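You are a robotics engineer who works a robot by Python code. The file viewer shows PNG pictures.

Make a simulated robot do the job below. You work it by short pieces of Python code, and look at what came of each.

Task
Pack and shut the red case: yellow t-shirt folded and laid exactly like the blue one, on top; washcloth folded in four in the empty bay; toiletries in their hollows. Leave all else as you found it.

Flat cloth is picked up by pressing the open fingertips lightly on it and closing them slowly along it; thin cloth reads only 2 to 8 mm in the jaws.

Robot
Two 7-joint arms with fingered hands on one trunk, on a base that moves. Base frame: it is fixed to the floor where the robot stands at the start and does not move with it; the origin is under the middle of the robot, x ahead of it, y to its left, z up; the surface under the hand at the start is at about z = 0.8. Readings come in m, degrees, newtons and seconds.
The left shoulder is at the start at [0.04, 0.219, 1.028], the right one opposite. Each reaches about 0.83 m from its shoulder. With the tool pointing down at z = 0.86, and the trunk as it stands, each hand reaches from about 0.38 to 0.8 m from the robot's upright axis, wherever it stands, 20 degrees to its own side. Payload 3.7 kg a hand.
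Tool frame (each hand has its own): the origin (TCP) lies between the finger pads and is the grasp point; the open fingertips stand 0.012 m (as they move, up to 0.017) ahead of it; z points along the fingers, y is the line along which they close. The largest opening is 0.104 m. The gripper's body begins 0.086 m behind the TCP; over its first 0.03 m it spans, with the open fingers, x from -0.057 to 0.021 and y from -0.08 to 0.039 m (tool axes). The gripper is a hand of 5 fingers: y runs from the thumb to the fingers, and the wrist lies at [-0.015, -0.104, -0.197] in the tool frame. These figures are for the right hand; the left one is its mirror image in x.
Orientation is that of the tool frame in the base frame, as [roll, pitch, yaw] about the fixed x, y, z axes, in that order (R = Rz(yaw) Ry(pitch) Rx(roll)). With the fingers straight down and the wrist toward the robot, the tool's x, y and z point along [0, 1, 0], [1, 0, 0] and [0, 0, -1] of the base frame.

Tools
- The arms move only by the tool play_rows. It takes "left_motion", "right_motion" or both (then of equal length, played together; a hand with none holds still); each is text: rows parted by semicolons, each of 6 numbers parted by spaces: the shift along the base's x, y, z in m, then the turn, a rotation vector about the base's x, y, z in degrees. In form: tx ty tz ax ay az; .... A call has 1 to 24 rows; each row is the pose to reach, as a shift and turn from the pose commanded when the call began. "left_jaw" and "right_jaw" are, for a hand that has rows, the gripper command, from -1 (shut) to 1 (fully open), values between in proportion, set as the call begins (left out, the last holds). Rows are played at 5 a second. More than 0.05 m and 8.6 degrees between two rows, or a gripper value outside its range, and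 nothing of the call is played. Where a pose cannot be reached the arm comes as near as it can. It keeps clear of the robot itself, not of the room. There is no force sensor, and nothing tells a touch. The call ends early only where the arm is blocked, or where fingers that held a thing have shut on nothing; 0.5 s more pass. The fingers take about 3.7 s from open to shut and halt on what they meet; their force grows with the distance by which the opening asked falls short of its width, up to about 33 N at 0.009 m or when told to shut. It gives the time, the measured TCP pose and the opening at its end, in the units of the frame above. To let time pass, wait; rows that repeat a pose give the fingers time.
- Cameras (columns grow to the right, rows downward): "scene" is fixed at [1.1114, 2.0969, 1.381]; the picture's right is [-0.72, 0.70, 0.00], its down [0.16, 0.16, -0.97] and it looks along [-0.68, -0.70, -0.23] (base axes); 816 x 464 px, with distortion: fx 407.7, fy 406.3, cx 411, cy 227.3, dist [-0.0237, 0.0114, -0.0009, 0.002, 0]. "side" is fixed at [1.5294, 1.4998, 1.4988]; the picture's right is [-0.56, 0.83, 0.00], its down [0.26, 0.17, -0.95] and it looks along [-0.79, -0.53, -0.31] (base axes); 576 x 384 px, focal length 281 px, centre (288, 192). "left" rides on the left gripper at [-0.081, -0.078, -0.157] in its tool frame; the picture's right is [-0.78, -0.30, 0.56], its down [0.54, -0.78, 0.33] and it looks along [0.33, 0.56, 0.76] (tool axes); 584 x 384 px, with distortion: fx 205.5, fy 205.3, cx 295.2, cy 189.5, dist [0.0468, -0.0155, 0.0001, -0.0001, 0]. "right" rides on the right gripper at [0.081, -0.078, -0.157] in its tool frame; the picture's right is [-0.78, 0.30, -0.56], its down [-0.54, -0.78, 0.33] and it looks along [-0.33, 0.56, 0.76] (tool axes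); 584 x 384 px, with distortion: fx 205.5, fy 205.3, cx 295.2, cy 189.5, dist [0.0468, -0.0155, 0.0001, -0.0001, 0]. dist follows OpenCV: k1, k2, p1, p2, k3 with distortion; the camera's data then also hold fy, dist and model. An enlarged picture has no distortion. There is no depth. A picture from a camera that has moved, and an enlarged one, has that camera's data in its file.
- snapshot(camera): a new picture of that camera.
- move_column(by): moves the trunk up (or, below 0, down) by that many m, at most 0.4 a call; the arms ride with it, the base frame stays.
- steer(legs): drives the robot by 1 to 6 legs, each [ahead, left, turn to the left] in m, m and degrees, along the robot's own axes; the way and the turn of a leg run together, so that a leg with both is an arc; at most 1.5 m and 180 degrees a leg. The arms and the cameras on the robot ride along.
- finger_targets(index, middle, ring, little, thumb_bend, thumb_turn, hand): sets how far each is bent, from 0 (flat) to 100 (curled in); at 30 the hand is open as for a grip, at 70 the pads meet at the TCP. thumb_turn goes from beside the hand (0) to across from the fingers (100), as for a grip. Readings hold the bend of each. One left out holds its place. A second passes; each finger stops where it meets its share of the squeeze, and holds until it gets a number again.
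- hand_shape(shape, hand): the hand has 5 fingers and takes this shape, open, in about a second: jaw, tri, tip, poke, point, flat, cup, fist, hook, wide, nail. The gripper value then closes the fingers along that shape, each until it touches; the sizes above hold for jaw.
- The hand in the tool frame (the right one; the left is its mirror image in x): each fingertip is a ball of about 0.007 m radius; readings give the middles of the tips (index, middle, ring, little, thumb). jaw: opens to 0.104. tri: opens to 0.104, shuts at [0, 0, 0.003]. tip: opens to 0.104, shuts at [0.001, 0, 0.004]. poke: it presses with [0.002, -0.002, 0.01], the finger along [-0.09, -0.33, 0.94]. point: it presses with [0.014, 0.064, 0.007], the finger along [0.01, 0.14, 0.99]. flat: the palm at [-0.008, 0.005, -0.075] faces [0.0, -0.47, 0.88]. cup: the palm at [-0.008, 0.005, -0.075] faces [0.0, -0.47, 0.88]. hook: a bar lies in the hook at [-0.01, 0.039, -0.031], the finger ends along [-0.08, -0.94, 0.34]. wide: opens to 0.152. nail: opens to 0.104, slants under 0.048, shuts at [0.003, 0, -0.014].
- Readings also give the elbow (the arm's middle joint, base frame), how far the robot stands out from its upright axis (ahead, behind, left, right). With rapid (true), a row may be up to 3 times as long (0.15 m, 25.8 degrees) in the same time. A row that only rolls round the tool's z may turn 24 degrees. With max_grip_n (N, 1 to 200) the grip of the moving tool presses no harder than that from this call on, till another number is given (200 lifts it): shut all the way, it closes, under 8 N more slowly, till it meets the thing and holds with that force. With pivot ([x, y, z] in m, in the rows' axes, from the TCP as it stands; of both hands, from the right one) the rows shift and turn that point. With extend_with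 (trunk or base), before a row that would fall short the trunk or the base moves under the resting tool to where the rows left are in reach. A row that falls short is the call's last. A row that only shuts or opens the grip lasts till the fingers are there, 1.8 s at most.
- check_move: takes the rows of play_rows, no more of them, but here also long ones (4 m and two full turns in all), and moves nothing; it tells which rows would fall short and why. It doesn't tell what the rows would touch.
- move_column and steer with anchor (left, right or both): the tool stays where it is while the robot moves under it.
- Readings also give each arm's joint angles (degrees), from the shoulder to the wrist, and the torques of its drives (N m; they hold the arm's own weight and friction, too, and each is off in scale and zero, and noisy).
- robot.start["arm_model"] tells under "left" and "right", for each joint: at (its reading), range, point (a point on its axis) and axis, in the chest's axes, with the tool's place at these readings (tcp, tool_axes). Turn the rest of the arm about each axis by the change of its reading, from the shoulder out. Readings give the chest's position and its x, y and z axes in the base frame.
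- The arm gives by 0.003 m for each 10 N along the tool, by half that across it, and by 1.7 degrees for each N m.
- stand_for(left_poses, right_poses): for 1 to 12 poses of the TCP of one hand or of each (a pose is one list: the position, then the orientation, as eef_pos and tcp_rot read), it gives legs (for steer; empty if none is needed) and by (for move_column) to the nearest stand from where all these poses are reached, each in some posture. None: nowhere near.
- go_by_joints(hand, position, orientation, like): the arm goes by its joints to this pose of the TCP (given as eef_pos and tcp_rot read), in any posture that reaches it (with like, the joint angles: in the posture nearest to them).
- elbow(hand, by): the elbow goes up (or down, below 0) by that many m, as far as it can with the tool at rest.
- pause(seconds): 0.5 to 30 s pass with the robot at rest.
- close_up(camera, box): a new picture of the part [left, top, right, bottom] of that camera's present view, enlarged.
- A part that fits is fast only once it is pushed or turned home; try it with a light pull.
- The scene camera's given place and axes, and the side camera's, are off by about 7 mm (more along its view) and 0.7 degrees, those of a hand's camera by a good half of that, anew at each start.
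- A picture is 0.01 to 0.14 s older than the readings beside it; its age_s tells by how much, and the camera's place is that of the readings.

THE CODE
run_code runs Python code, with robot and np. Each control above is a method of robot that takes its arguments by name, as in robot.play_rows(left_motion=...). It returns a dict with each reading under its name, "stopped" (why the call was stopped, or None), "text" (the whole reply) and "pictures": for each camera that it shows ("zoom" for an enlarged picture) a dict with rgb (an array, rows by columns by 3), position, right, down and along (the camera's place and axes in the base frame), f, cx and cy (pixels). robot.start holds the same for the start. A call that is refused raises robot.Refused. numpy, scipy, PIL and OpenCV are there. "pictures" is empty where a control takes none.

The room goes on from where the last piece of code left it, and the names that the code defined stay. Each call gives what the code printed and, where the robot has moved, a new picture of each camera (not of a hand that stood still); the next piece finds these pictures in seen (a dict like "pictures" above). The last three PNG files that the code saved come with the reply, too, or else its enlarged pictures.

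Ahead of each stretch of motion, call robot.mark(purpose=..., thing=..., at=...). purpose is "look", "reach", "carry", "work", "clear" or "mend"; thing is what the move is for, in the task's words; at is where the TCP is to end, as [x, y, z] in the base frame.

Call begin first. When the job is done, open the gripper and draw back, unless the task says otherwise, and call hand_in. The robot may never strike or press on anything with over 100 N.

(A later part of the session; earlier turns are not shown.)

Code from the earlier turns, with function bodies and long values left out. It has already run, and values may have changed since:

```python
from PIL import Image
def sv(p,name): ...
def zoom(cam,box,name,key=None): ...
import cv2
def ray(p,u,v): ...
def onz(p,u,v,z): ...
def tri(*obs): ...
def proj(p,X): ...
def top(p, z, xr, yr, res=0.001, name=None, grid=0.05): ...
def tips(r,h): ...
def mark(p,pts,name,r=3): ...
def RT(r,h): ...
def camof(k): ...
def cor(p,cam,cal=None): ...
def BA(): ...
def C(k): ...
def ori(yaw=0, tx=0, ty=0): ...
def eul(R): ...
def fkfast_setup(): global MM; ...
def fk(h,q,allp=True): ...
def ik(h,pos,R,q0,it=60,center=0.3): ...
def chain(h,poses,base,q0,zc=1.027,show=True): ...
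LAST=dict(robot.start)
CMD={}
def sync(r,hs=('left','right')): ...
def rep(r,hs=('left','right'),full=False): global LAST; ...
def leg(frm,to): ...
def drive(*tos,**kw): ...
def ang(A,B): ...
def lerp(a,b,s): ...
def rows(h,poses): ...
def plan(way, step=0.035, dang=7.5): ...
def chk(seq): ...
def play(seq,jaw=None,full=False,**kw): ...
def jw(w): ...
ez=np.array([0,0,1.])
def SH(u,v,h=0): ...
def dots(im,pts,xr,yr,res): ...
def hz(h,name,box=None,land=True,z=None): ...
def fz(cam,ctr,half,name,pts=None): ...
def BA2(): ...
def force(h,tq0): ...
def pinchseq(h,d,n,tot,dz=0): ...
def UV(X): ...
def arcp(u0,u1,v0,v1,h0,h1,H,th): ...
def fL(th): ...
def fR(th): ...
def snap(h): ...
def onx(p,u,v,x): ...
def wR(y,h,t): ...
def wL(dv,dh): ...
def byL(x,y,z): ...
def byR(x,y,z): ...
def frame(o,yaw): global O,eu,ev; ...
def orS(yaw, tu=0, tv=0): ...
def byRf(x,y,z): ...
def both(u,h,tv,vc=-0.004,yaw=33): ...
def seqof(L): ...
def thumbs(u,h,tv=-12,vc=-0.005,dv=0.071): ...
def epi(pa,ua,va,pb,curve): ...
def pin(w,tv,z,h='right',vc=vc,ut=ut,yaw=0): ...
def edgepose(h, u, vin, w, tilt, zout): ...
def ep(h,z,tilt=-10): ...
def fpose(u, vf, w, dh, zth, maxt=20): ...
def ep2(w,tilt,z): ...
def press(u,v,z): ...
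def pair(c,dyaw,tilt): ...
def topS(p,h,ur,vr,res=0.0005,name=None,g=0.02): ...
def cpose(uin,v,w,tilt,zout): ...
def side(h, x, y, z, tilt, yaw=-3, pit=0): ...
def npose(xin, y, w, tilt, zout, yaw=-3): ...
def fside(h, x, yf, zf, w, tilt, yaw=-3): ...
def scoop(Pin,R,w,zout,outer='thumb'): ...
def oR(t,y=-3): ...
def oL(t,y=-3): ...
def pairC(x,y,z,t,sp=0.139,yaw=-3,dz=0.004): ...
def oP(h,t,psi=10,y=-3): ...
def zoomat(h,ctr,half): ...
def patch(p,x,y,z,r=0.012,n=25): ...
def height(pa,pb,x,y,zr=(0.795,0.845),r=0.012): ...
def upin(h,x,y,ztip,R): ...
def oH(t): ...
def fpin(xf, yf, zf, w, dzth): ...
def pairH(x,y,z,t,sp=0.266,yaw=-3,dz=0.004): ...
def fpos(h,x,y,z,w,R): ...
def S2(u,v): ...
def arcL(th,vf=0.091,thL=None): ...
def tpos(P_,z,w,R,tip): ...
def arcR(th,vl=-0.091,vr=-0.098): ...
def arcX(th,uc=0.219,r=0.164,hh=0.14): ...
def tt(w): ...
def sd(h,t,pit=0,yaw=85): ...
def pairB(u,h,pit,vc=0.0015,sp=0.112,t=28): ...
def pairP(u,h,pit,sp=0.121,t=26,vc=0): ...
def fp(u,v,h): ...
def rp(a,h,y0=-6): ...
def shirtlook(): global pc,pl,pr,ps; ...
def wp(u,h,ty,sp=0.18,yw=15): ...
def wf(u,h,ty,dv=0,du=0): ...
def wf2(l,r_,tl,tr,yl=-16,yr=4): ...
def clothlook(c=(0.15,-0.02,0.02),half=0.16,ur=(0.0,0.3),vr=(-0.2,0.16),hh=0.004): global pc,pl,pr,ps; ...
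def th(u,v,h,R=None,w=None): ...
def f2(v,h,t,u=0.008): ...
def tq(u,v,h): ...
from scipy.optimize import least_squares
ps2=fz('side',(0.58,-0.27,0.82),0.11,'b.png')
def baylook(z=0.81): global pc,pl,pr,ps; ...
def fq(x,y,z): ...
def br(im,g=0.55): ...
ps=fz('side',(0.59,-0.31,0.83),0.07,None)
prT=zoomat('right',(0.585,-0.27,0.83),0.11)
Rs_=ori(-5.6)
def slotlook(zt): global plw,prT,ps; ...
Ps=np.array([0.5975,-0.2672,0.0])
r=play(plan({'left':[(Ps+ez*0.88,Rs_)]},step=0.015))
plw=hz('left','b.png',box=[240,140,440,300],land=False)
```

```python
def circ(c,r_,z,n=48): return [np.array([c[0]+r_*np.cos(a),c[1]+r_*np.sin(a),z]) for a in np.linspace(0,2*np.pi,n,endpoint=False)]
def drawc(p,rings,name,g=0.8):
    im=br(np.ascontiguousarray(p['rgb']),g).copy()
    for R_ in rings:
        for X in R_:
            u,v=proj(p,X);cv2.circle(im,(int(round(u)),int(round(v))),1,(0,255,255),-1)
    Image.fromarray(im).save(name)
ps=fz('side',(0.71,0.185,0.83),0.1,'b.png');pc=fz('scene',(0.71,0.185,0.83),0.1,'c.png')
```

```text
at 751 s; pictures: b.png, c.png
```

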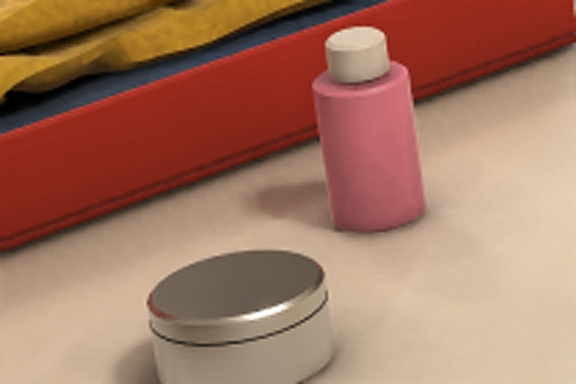

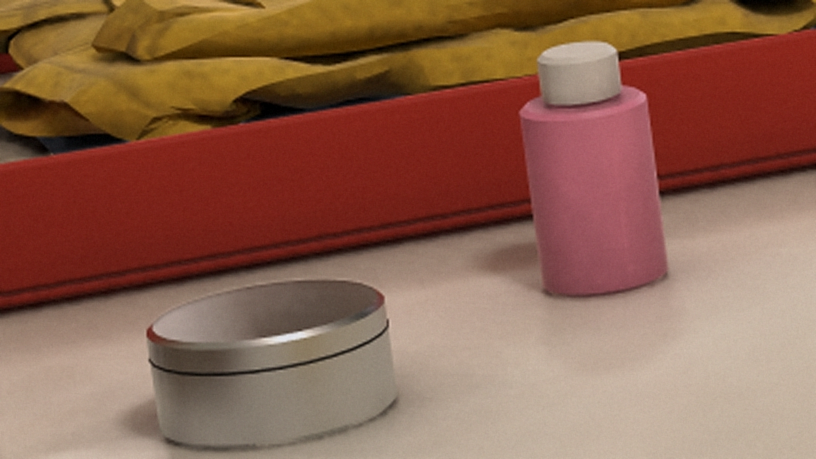

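```python
Xt,e=tri((ps,237,288),(pc,266,315));print('tin top',Xt.round(4),e)
Xb,e=tri((ps,356,39),(pc,578,52));print('cap top',Xb.round(4),e)
Xs,e=tri((ps,361,80),(pc,584,103));print('shoulder',Xs.round(4),e)
rings=[circ(Xt,0.027,Xt[2]-0.001),circ(Xt,0.027,0.798),circ(Xb,0.016,0.798),circ(Xb,0.016,Xs[2]),circ(Xb,0.01,Xb[2])]
drawc(ps,rings,'b.png');drawc(pc,rings,'c.png')
```

```text
tin top [0.755  0.2177 0.8258] [0.0, 0.0]
cap top [0.6578 0.1542 0.8662] [0.0002, 0.0002]
shoulder [0.658  0.1542 0.8507] [0.0004, 0.0004]
at 751 s; pictures: b.png, c.png
```

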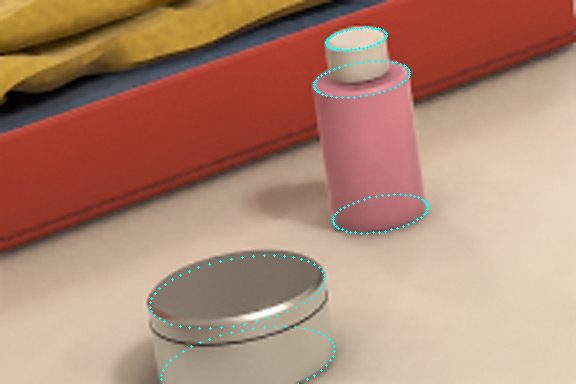

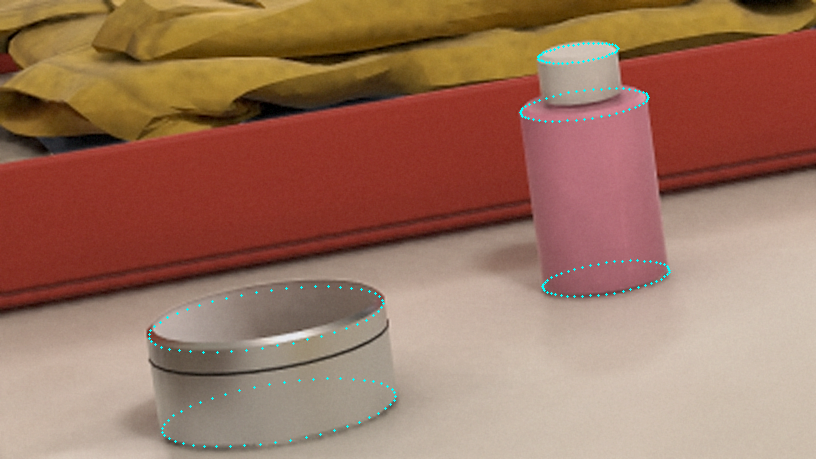

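```python
robot.mark(purpose='reach',thing='tin',at=[0.755,0.219,0.828])
Rt_=ori(-25);Pt_=np.array([0.754,0.218,0.0])
seq=plan({'left':[(np.array([0.605,-0.22,0.925]),ori(-8)),(np.array([0.69,0.08,0.945]),ori(-20)),(Pt_+np.array([-0.01,-0.015,0.915]),Rt_),(Pt_+ez*0.858,Rt_)]},step=[0.025,0.04,0.035,0.02]);chk(seq)
r=play(seq,jaw={'left':jw(0.078)})
t=tips(LAST,'left')
ps=fz('side',(0.755,0.218,0.84),0.07,'b.png',pts=list(t));pc=fz('scene',(0.755,0.218,0.84),0.07,'c.png',pts=list(t))
pl=hz('left','a.png',box=[220,120,420,310],z=0.822)
```

```text
every row is in reach
left fingertips at the last pose, as now bent (base frame): [[0.775, 0.201, 0.854], [0.781, 0.217, 0.854], [0.789, 0.232, 0.858], [0.797, 0.245, 0.87], [0.73, 0.229, 0.855]]
t 756.2 stopped None base [0.0955, 0.0219, -22.9] chest [0.0981, 0.0226, 1.1561]
  left [0.7537 0.2181 0.8582] d [-0.3  0.1  0.2] da 0.0 w 0.0788 q [69, 73, -81, 90, 71, -43, 21] tq [11.24, 2.42, 8.47, 0.88, -0.08, 0.66, -0.07]
at 756 s; pictures: scene, left, side, b.png, c.png, a.png
```

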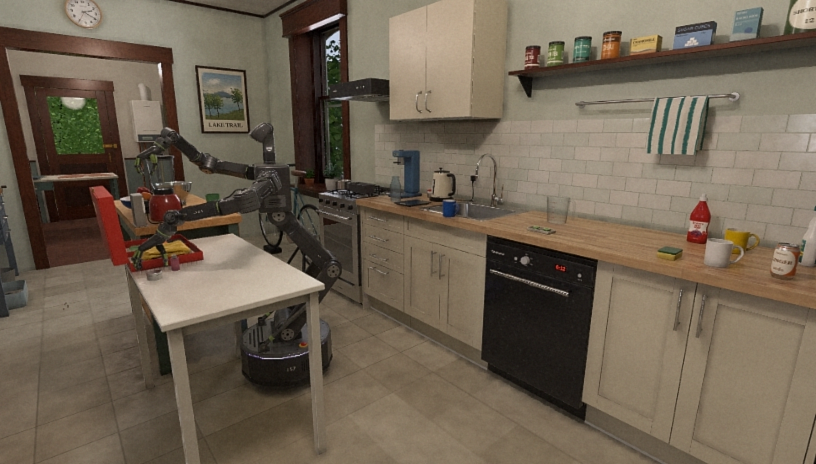

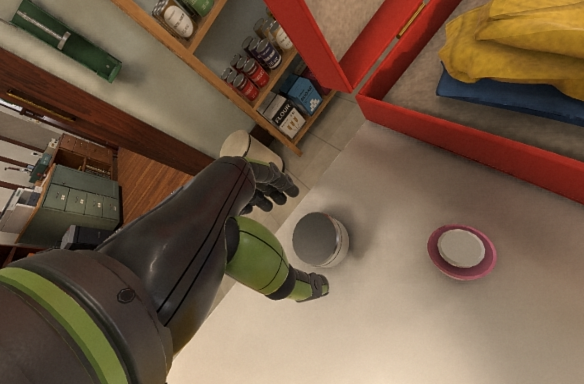

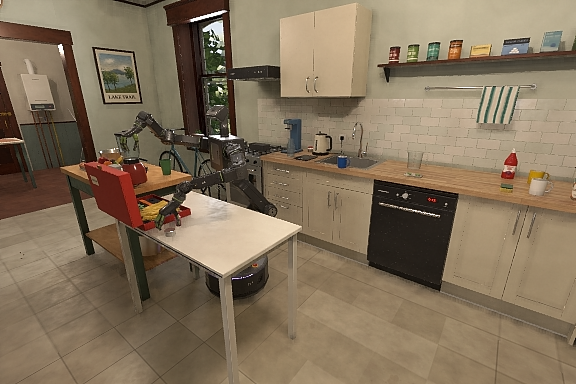

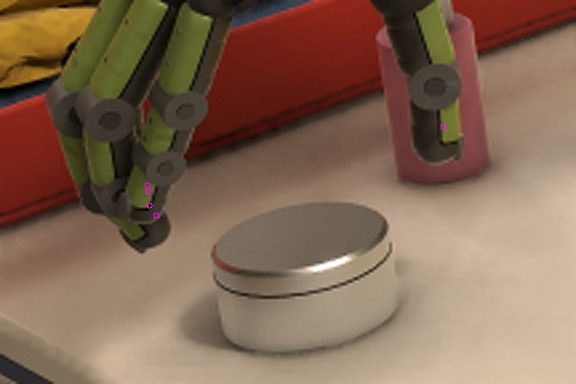

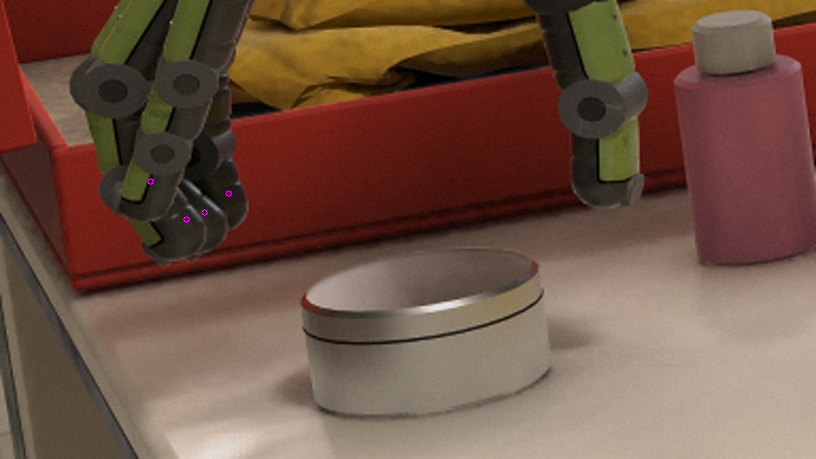

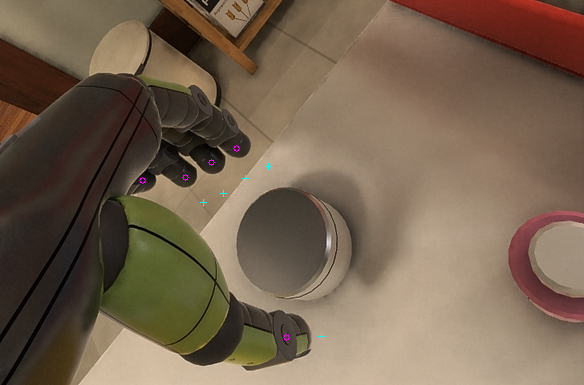

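```python
X1,e=tri((ps,435,143),(pc,602,181));X2,e2=tri((ps,149,230),(pc,177,234));print(X1-t[4],X2-t[2],e,e2)
print('tin by hand cam',onz(pl,282,242,0.826+0.005).round(4))
off=(X1-t[4]+X2-t[2])/2;print(off)
Pg=np.array([0.7553,0.2177,0.818+0.0035])-off-Rt_@np.array([0.002,0.0,0]);print(Pg)
```

```text
[ 0.0023 -0.0023 -0.0058] [ 0.0024 -0.0009 -0.0042] [0.0001, 0.0001] [0.0003, 0.0003]
tin by hand cam [0.7509 0.2178 0.831 ]
[ 0.0024 -0.0016 -0.005 ]
[0.7521 0.2175 0.8265]
at 756 s; pictures: none, as the robot has not moved
```

```python
Pg=np.array([0.7515,0.217,0.8265])
r=play(plan({'left':[(Pg,Rt_)]},step=0.009),jaw={'left':jw(0.068)})
r=play({'left':[(Pg,Rt_)]*5},jaw={'left':-1},max_grip_n=10,full=True)
robot.mark(purpose='carry',thing='tin',at=[0.546,-0.214,0.838])
if r['left_width']>0.04:
    r=play(plan({'left':[(Pg+ez*0.015,Rt_),(Pg+ez*0.04,Rt_)]},step=[0.006,0.013]),full=True)
T=np.array(LAST['left_eef_pos'])
ps=fz('side',T-ez*0.01,0.06,'b.png');pc=fz('scene',T-ez*0.01,0.06,'c.png')
plo=hz('left','a.png',box=[245,170,365,290],land=False)
```

```text
t 757.4 stopped None base [0.0955, 0.0219, -22.9] chest [0.0982, 0.0226, 1.1561]
  left [0.7511 0.2164 0.8262] d [-0.4 -0.6 -0.3] da 0.1 w 0.0686 q [65, 72, -82, 88, 68, -39, 23] tq [10.64, 4.1, 8.07, 1.42, -0.24, 0.83, 0.02]
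t 759.6 stopped None base [0.0955, 0.0219, -22.9] chest [0.0982, 0.0227, 1.1561]
  left [0.7511 0.2168 0.8264] d [-0.4 -0.2 -0.1] da 0.1 w 0.0464 q [65, 72, -82, 88, 68, -39, 23] tq [11.03, 3.56, 8.27, 1.15, -0.16, 0.79, -0.03]
    bend [53.0, 52.0, 58.0, 58.0, 54.0, 100.0] tips [[-0.006, 0.0285, 0.0043], [0.0116, 0.0299, 0.0041], [0.0282, 0.0244, 0.0008], [0.043, 0.0242, -0.012], [0.0006, -0.0336, 0.0028]] elbow [0.4311, 0.438, 1.1101]
t 761.0 stopped None base [0.0955, 0.0219, -22.9] chest [0.0981, 0.0226, 1.1561]
  left [0.7514 0.2172 0.8668] d [-0.1  0.2  0.3] da 0.0 w 0.0464 q [69, 74, -80, 91, 71, -44, 22] tq [11.0, 3.06, 8.58, 1.05, -0.08, 0.87, -0.07]
    bend [53.0, 52.0, 58.0, 58.0, 54.0, 100.0] tips [[-0.006, 0.0285, 0.0043], [0.0116, 0.0299, 0.0041], [0.0282, 0.0244, 0.0008], [0.043, 0.0242, -0.012], [0.0006, -0.0336, 0.0028]] elbow [0.427, 0.4438, 1.121]
at 761 s; pictures: scene, left, side, b.png, c.png, a.png
```

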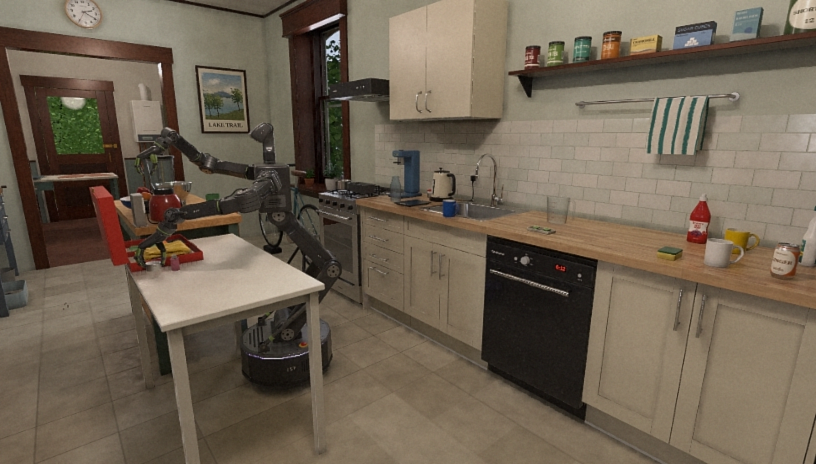

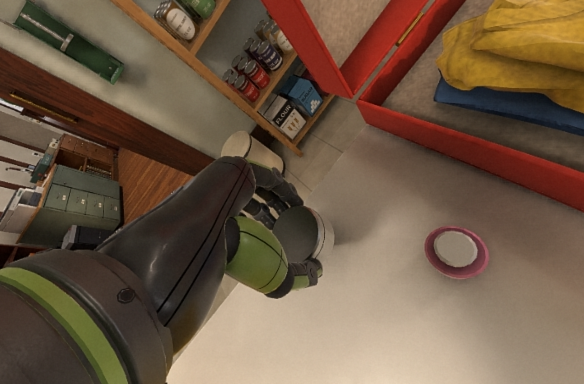

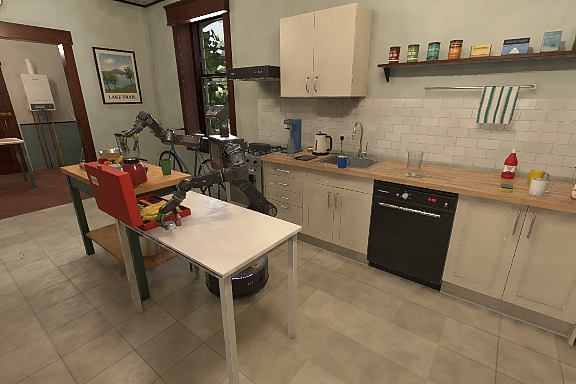

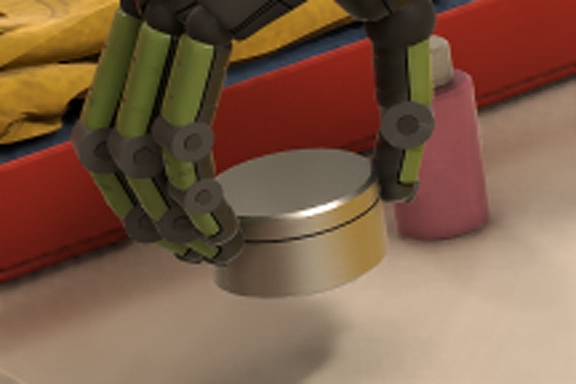

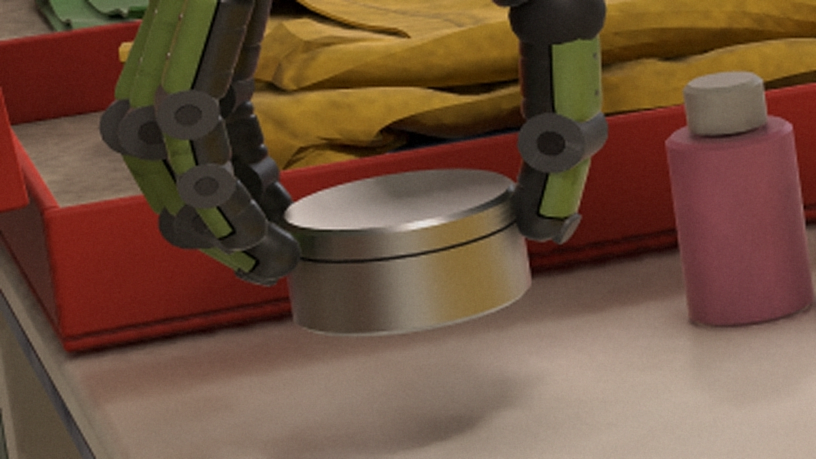

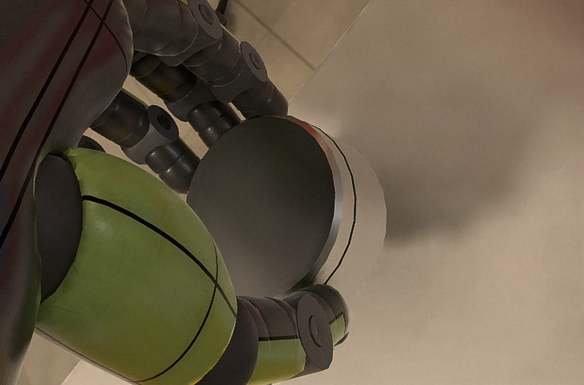

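```python
Rl=RT(LAST,'left')
X,e=tri((ps,298,181),(pc,401,199));print('top centre tool (fixed cams, less arm offset)',(Rl.T@(X-off-T)).round(4),e)
def fitc(p,pts,z,r0=None):
    Q=np.array([onz(p,u,v,z)[:2] for u,v in pts])
    f=lambda c: np.linalg.norm(Q-c[:2],axis=1)-(c[2] if r0 is None else r0)
    s=least_squares(f,np.r_[Q.mean(0),0.02]);return np.r_[s.x[:2],z],(s.x[2] if r0 is None else r0),np.abs(s.fun).max()
for dz in (0.004,0.006):
    c,rr,res=fitc(plo,[(187,200),(200,160),(225,131),(255,116),(288,120),(315,140),(332,175),(335,215),(325,255),(300,283)],T[2]+dz);print(dz,(Rl.T@(c-T)).round(4),rr,res)
c,rr,res=fitc(plo,[(350,150),(372,180),(384,215),(384,245),(372,275)],T[2]-0.022,0.027);print('bottom',(Rl.T@(c-T)).round(4),rr,res)
TIN=np.array([0.0045,-0.001])
Rh=ori(-55);HB=np.array([0.5475,-0.2140])   # large hollow as the left hand sees it
Ph=np.r_[HB-(Rh@np.r_[TIN,0])[:2],0]
seq=plan({'left':[(np.array([0.735,0.205,0.915]),ori(-27)),(np.array([0.70,0.12,0.935]),ori(-32)),(np.array([0.58,-0.14,0.925]),ori(-50)),(Ph+ez*0.895,Rh),(Ph+ez*0.856,Rh)]},step=[0.02,0.03,0.035,0.025,0.012]);chk(seq)
r=play(seq)
def holelook(c,zt):
    global prT,plw,ps
    prT=zoomat('right',(c[0],c[1],0.83),0.08)
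    a=top(prT,0.816,(c[0]-0.05,c[0]+0.05),(c[1]-0.06,c[1]+0.06),0.00025,None,0.02);b=top(prT,zt,(c[0]-0.05,c[0]+0.05),(c[1]-0.06,c[1]+0.06),0.00025,None,0.02)
    Image.fromarray(br(np.hstack([a,b]))).save('a.png')
    plw=hz('left','b.png',box=[255,175,385,300],land=False);Image.fromarray(br(plw['rgb'],0.5)).save('b.png')
    ps=fz('side',(c[0],c[1],0.84),0.07,None);Image.fromarray(br(ps['rgb'],0.6)).save('c.png')
holelook((0.543,-0.22),0.856)
```

```text
top centre tool (fixed cams, less arm offset) [ 0.008  -0.0034 -0.007 ] [0.0003, 0.0003]
0.004 [ 0.0029 -0.0007 -0.004 ] 0.02626597644090113 0.0007545909398500514
0.006 [ 0.0018 -0.0016 -0.006 ] 0.025931251737848344 0.000744974689531358
bottom [ 0.0023 -0.003   0.022 ] 0.027 0.0006929996040049777
every row is in reach
left fingertips at the last pose, as now bent (base frame): [[0.556, -0.245, 0.852], [0.57, -0.236, 0.852], [0.581, -0.221, 0.855], [0.594, -0.213, 0.868], [0.525, -0.19, 0.853]]
t 767.0 stopped None base [0.0955, 0.0219, -22.9] chest [0.0982, 0.0203, 1.1561]
  left [ 0.5447 -0.2179  0.8565] d [ 0.3 -0.5  0.5] da 0.4 w 0.0464 q [72, 19, -86, 95, 45, -64, 51] tq [15.1, -1.92, 8.27, 2.51, -0.53, 0.59, -0.02]
at 767 s; pictures: scene, left, side, a.png, b.png, c.png
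```

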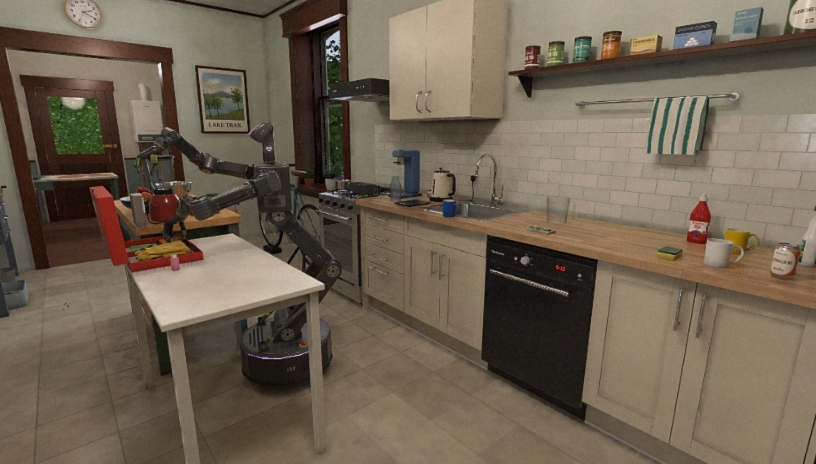

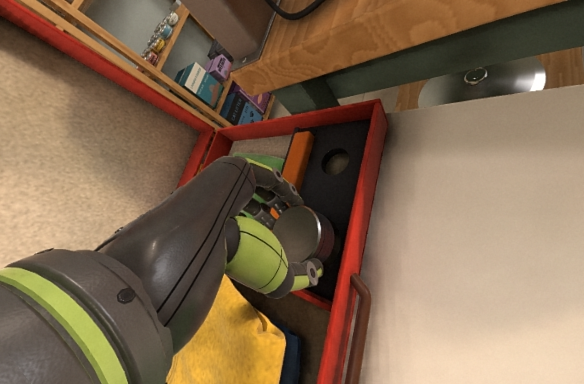

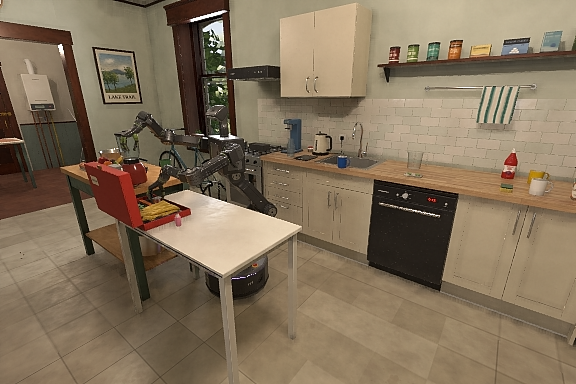

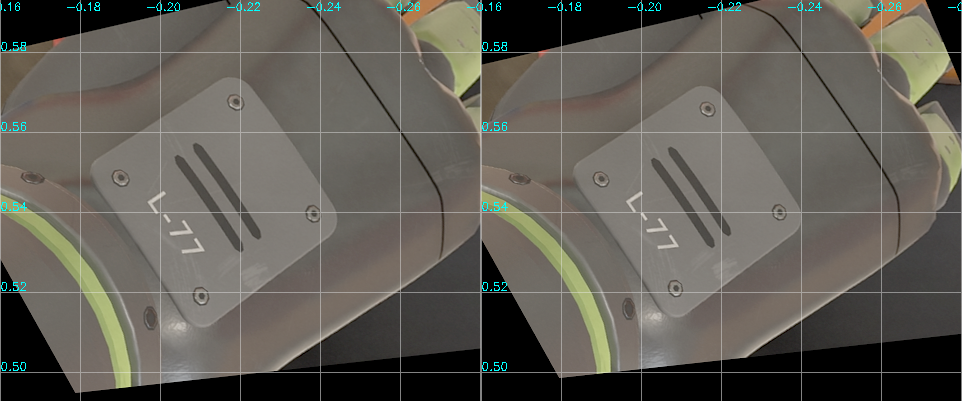

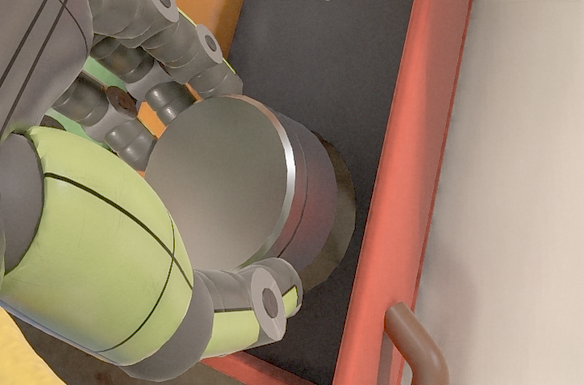

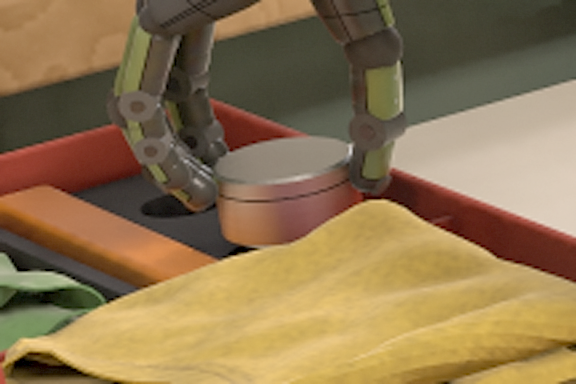

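```python
pc=fz('scene',(0.543,-0.22,0.84),0.07,None);Image.fromarray(br(pc['rgb'],0.6)).save('c.png')
T=np.array(LAST['left_eef_pos'])
print('small hole by side',onz(ps2,329,162,0.816).round(4))
print('tin top by side',[onz(ps,284,161,z).round(4) for z in (0.856,0.858)])
for zt in (0.819,0.821):
    print(zt,fitc(plw,[(312,131),(334,146),(350,175),(357,208),(351,243),(333,273),(310,291)],zt,0.029),fitc(plw,[(312,131),(334,146),(350,175),(357,208),(351,243),(333,273),(310,291)],zt))
print('tin bottom',fitc(plw,[(312,135),(328,158),(336,190),(334,225),(321,254),(303,274)],T[2]-0.0215,0.0265))
pw=hz('left','a.png',box=[290,120,390,220],land=False);Image.fromarray(br(pw['rgb'],0.5)).save('a.png')
```

```text
small hole by side [ 0.539  -0.3152  0.816 ]
tin top by side [array([ 0.5458, -0.2204,  0.856 ]), array([ 0.5489, -0.215 ,  0.858 ])]
0.819 (array([ 0.5471, -0.214 ,  0.819 ]), 0.029, np.float64(0.00040538379575150163)) (array([ 0.5475, -0.214 ,  0.819 ]), np.float64(0.029366953880419332), np.float64(0.00034510962748074414))
0.821 (array([ 0.5463, -0.2139,  0.821 ]), 0.029, np.float64(0.0003532881545905732)) (array([ 0.5464, -0.2139,  0.821 ]), np.float64(0.02907083918247639), np.float64(0.00034162979658467624))
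tin bottom (array([ 0.5442, -0.2146,  0.835 ]), 0.0265, np.float64(0.0004172325367752909))
at 767 s; pictures: c.png, a.png
```

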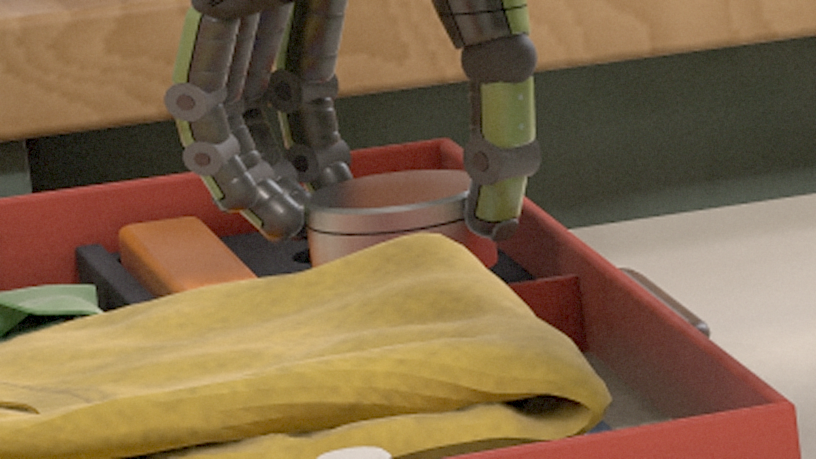

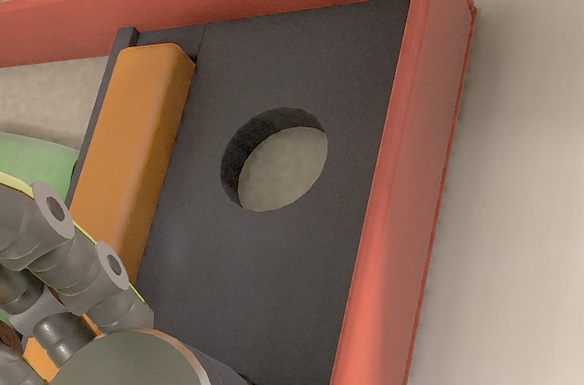

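```python
X,e=tri((ps,284,161),(pc,391,190));print('tin top',X.round(4),e)
print('small hole, hand cam',fitc(pw,[(220,175),(232,140),(258,116),(290,107),(316,118),(328,142),(318,175),(292,200),(258,212),(232,203)],0.8205))
Ph=np.array([CMD['left'][0][0]+0.0012,CMD['left'][0][1]+0.0005,0])
r=play(plan({'left':[(Ph+ez*0.848,Rh),(Ph+ez*0.839,Rh)]},step=[0.004,0.003]),full=True)
holelook((0.543,-0.22),0.84)
```

```text
tin top [ 0.5491 -0.2144  0.8585] [0.0003, 0.0003]
small hole, hand cam (array([ 0.5409, -0.3087,  0.8205]), np.float64(0.017384729396469956), np.float64(0.0006483571059428261))
t 768.5 stopped None base [0.0955, 0.0219, -22.9] chest [0.0982, 0.0202, 1.1564]
  left [ 0.5458 -0.2175  0.8399] d [ 0.2 -0.6  0.9] da 0.4 w 0.0454 q [71, 18, -88, 94, 44, -61, 52] tq [15.01, -2.78, 8.41, 2.42, -0.61, 0.51, -0.07]
    bend [53.0, 53.0, 58.0, 58.0, 51.0, 100.0] tips [[-0.006, 0.0285, 0.0043], [0.0116, 0.0299, 0.0041], [0.0274, 0.0233, 0.0008], [0.043, 0.0242, -0.012], [0.0006, -0.0336, 0.0028]] elbow [0.5169, 0.171, 1.0598]
at 769 s; pictures: scene, left, side, a.png, b.png, c.png
```

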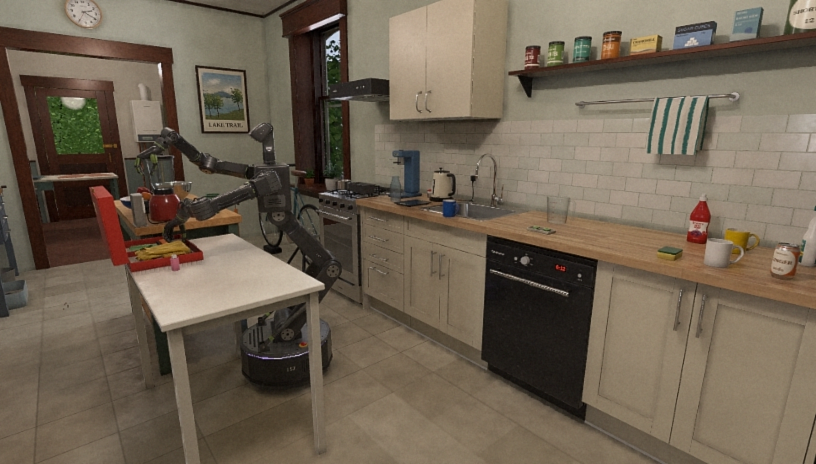

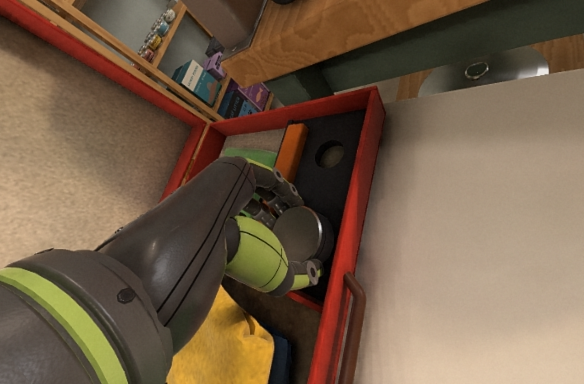

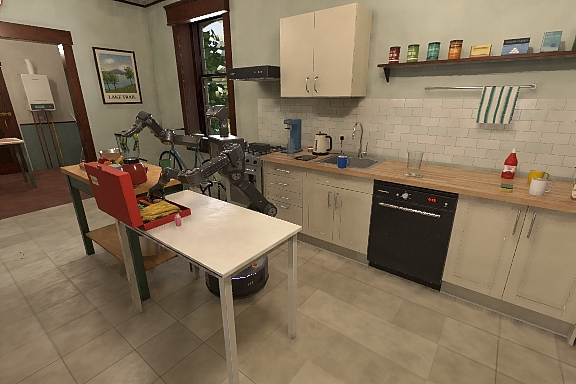

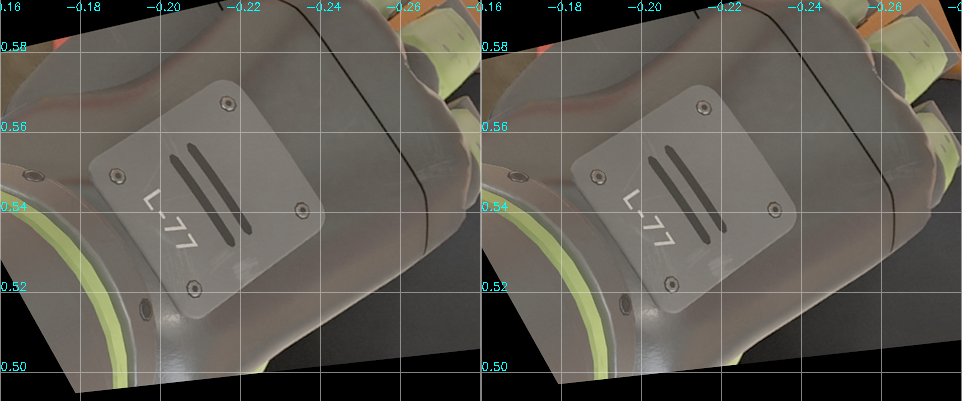

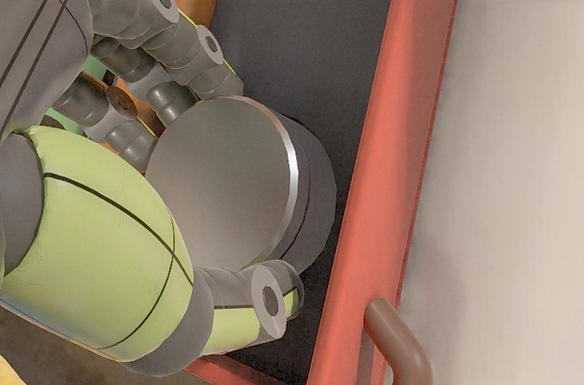

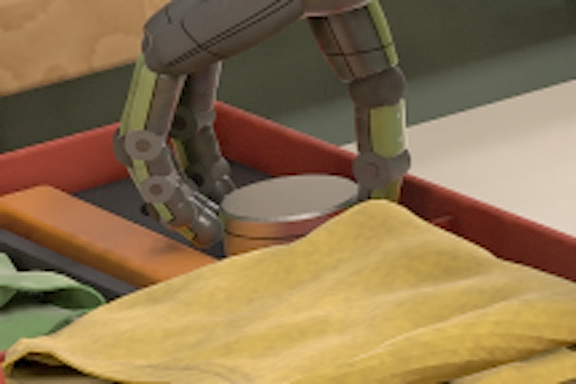

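```python
p1=hz('left','a.png',box=[245,170,365,290],land=False)
Image.fromarray(np.hstack([br(plo['rgb'],0.6)[:,150:420],br(p1['rgb'],0.45)[:,150:420]])).resize((1080,768),Image.LANCZOS).save('a.png')
pc=fz('scene',(0.543,-0.22,0.84),0.05,None);Image.fromarray(br(pc['rgb'],0.6)).save('c.png')
X,e=tri((ps,291,197),(pc,391,190));print(LAST['left_joint torques'])
```

```text
[15.01, -2.78, 8.41, 2.42, -0.61, 0.51, -0.07]
at 769 s; pictures: a.png, c.png
```

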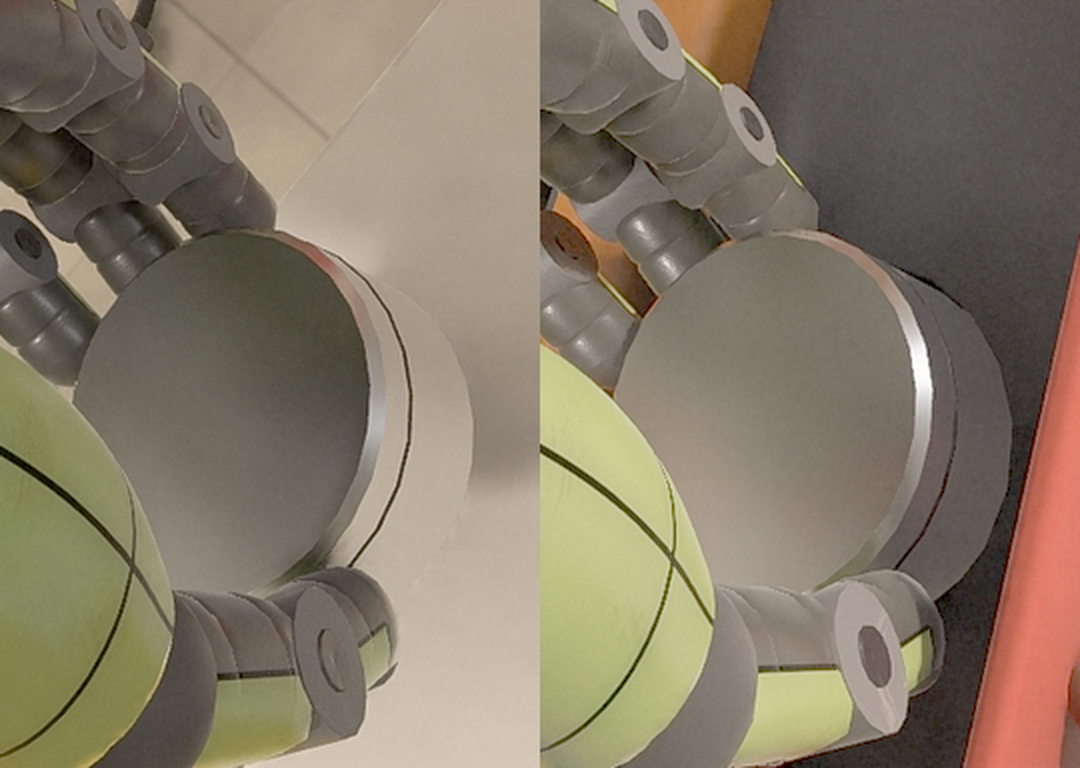

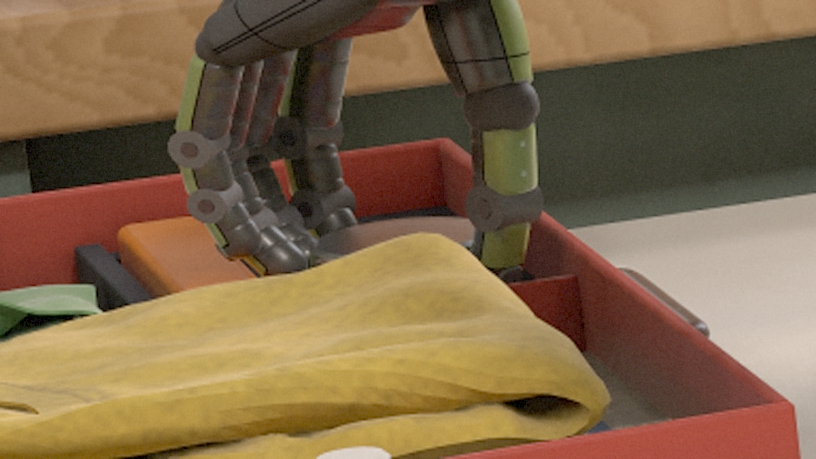

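```python
Ph=Ph+np.array([-0.0007,-0.0003,0])
r=play(plan({'left':[(Ph+ez*0.835,Rh)]},step=0.002),full=True)
p2=hz('left','a.png',box=[245,170,365,290],land=False)
Image.fromarray(np.hstack([br(p1['rgb'],0.45)[:,150:420],br(p2['rgb'],0.45)[:,150:420]])).resize((1080,768),Image.LANCZOS).save('a.png')
```

```text
t 769.6 stopped None base [0.0955, 0.0219, -22.9] chest [0.0982, 0.0202, 1.1565]
  left [ 0.5448 -0.2174  0.8352] d [-0.1 -0.2  0.2] da 0.4 w 0.0454 q [71, 18, -88, 93, 43, -61, 52] tq [15.18, -1.78, 8.24, 2.73, -0.6, 0.57, -0.03]
    bend [53.0, 53.0, 58.0, 58.0, 51.0, 100.0] tips [[-0.006, 0.0285, 0.0043], [0.0116, 0.0299, 0.0041], [0.0279, 0.0233, 0.0], [0.043, 0.0242, -0.012], [0.0006, -0.0336, 0.0028]] elbow [0.516, 0.1698, 1.0569]
at 770 s; pictures: scene, left, side, a.png
```

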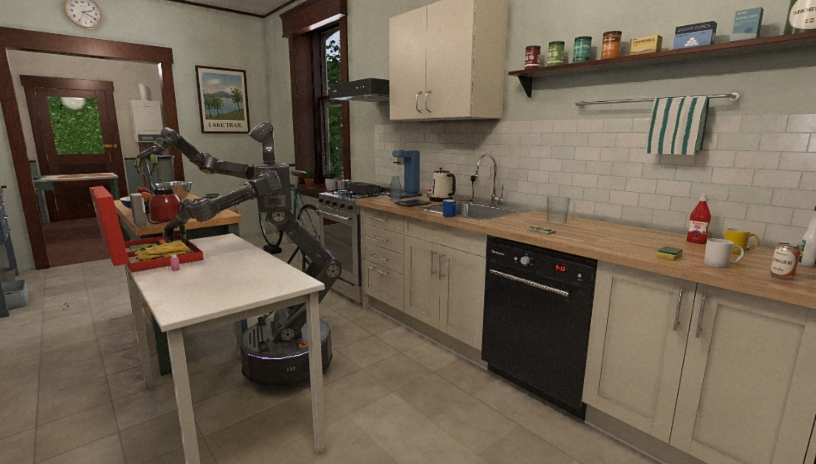

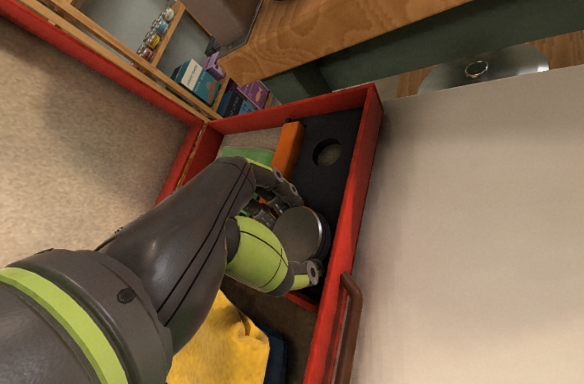

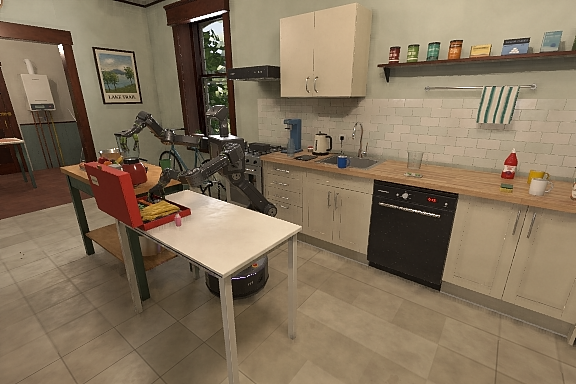

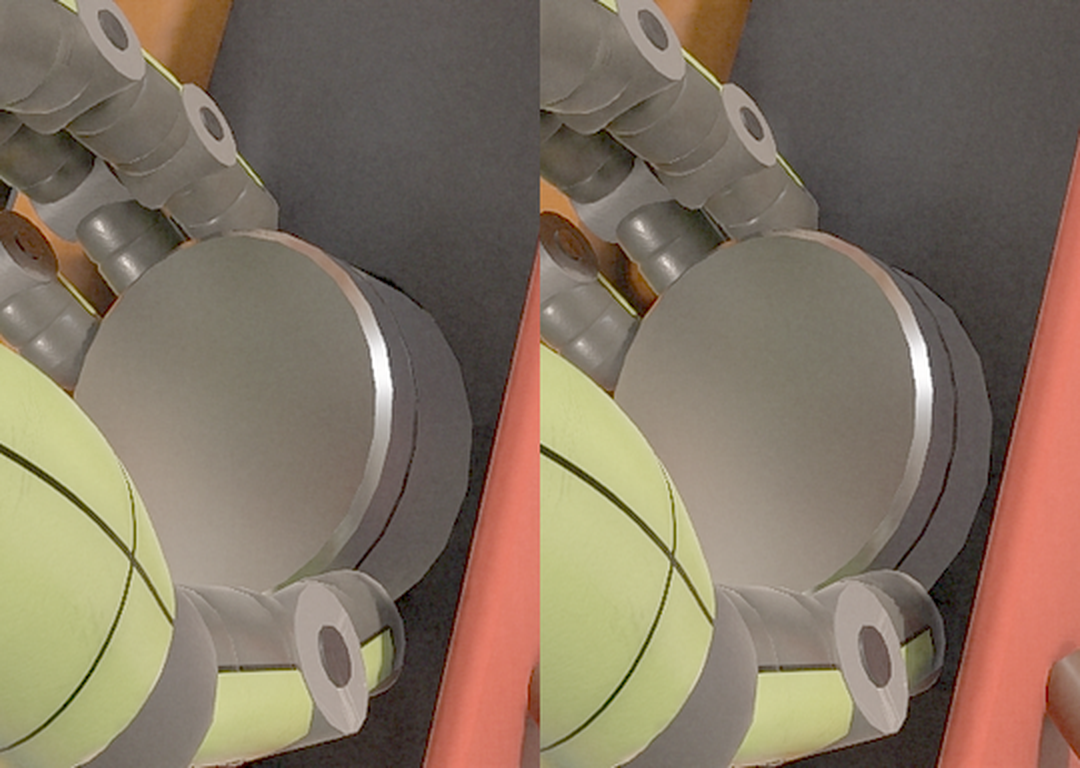

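```python
robot.mark(purpose='clear',thing='tin',at=[0.55,-0.2,0.92])
r=play({'left':[(Ph+ez*z,Rh) for z in (0.835,0.837,0.840,0.844)]},jaw={'left':jw(0.058)})
if r['stopped']: sync(LAST,('left',))
r=play(plan({'left':[(Ph+ez*0.885,Rh)]},step=0.014))
if r['stopped']: sync(LAST,('left',))
holelook((0.543,-0.24),0.83)
plw=hz('left','b.png',box=[255,130,425,310],land=False);Image.fromarray(br(plw['rgb'],0.5)).save('b.png')
```

```text
t 771.5 stopped None base [0.0955, 0.0218, -22.9] chest [0.0962, 0.0207, 1.1569]
  left [ 0.5413 -0.2188  0.8457] d [-3.6 -1.6  1.7] da 0.4 w 0.0602 q [72, 18, -88, 94, 44, -62, 51] tq [15.66, 1.28, 7.29, -0.68, -1.55, -0.31, -0.04]
t 772.6 stopped None base [0.0956, 0.0219, -22.9] chest [0.0981, 0.0205, 1.1566]
  left [ 0.5452 -0.2173  0.8855] d [ 0.3 -0.1  0.5] da 0.2 w 0.0605 q [75, 19, -85, 96, 49, -66, 50] tq [15.35, -1.83, 8.15, 2.04, -0.49, 0.55, -0.04]
at 773 s; pictures: scene, left, side, a.png, c.png, b.png
```

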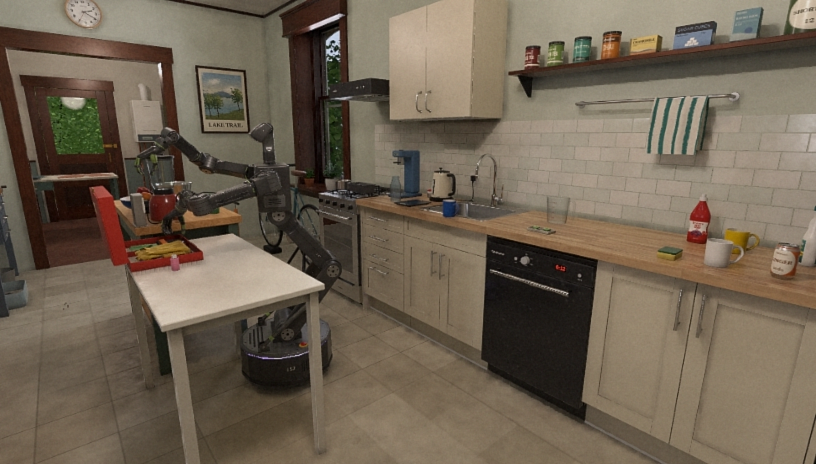

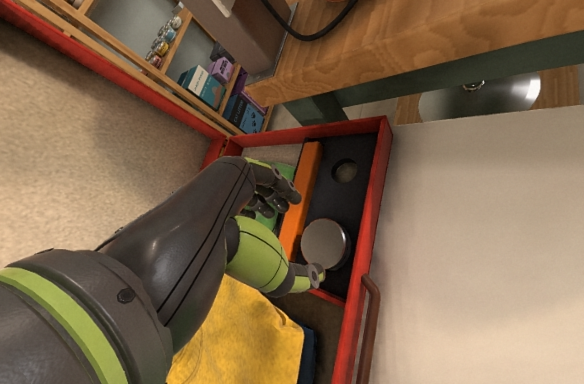

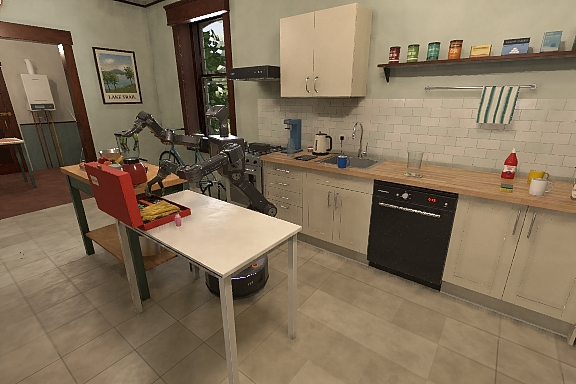

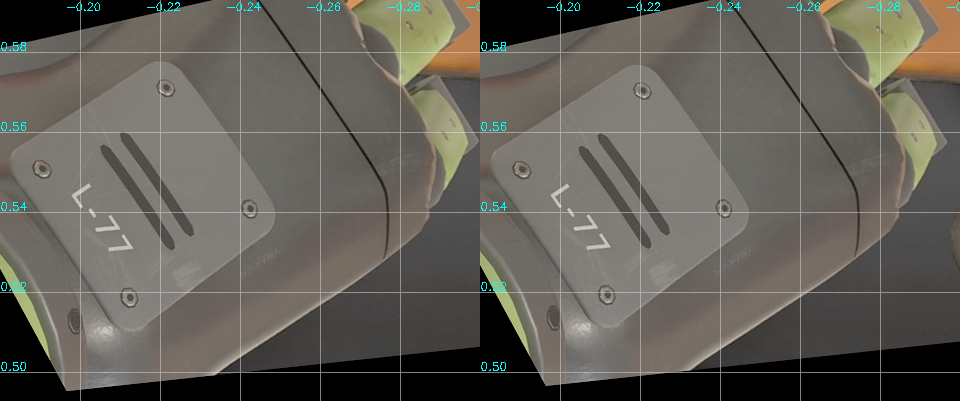

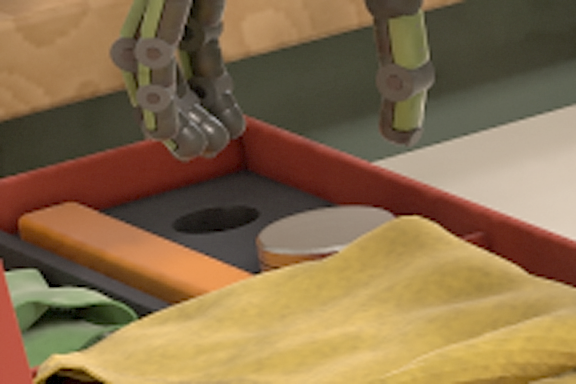

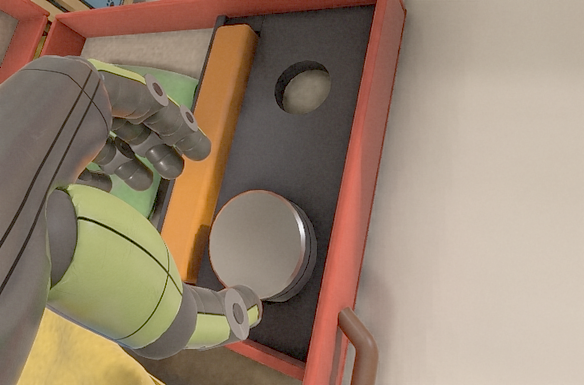

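```python
print('tin top',fitc(plw,[(209,243),(218,213),(238,195),(262,191),(288,202),(303,228),(302,262),(285,287)],0.836))
print('tin top side',tri((ps,326,230),(plw,256,245)))
print('small hole',fitc(plw,[(275,90),(283,72),(303,61),(322,65),(331,82),(324,101),(303,113),(284,109)],0.8205))
robot.mark(purpose='reach',thing='bottle',at=[0.655,0.154,0.851])
Rt_=ori(-32);Pg=np.array([0.658,0.1542,0.842+0.0035])-np.array([0.0028,-0.001,-0.005])-Rt_@np.array([0.0025,0,0]);print(Pg)
seq=plan({'left':[(np.array([0.56,-0.17,0.915]),ori(-52)),(np.array([0.635,0.09,0.925]),ori(-36)),(Pg+ez*0.06,Rt_),(Pg+ez*0.034,Rt_)]},step=[0.025,0.04,0.025,0.013]);chk(seq)
r=play(seq,jaw={'left':jw(0.056)})
t=tips(LAST,'left')
ps=fz('side',(0.658,0.154,0.86),0.06,'b.png',pts=list(t));pc=fz('scene',(0.658,0.154,0.86),0.06,'c.png',pts=list(t))
pl=hz('left','a.png',box=[240,150,380,300],z=0.847)
```

```text
tin top (array([ 0.5459, -0.2145,  0.836 ]), np.float64(0.027444806586811556), np.float64(0.0004045238872578752))
tin top side (array([ 0.547 , -0.2144,  0.8335]), [0.0015, 0.0015])
small hole (array([ 0.5405, -0.3089,  0.8205]), np.float64(0.01718828086503524), np.float64(0.00036971654200740334))
[0.6539 0.1531 0.8505]
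every row is in reach
left fingertips at the last pose, as now bent (base frame): [[0.681, 0.129, 0.881], [0.69, 0.143, 0.881], [0.699, 0.156, 0.885], [0.71, 0.169, 0.897], [0.622, 0.173, 0.881]]
t 776.6 stopped None base [0.0955, 0.0219, -22.9] chest [0.0979, 0.0227, 1.157]
  left [0.6538 0.1528 0.8841] d [-0.1 -0.3 -0.4] da 0.2 w 0.0575 q [68, 78, -79, 115, 60, -50, 37] tq [8.65, 2.15, 7.99, 1.62, -0.39, 0.58, 0.01]
at 777 s; pictures: scene, left, side, b.png, c.png, a.png
```

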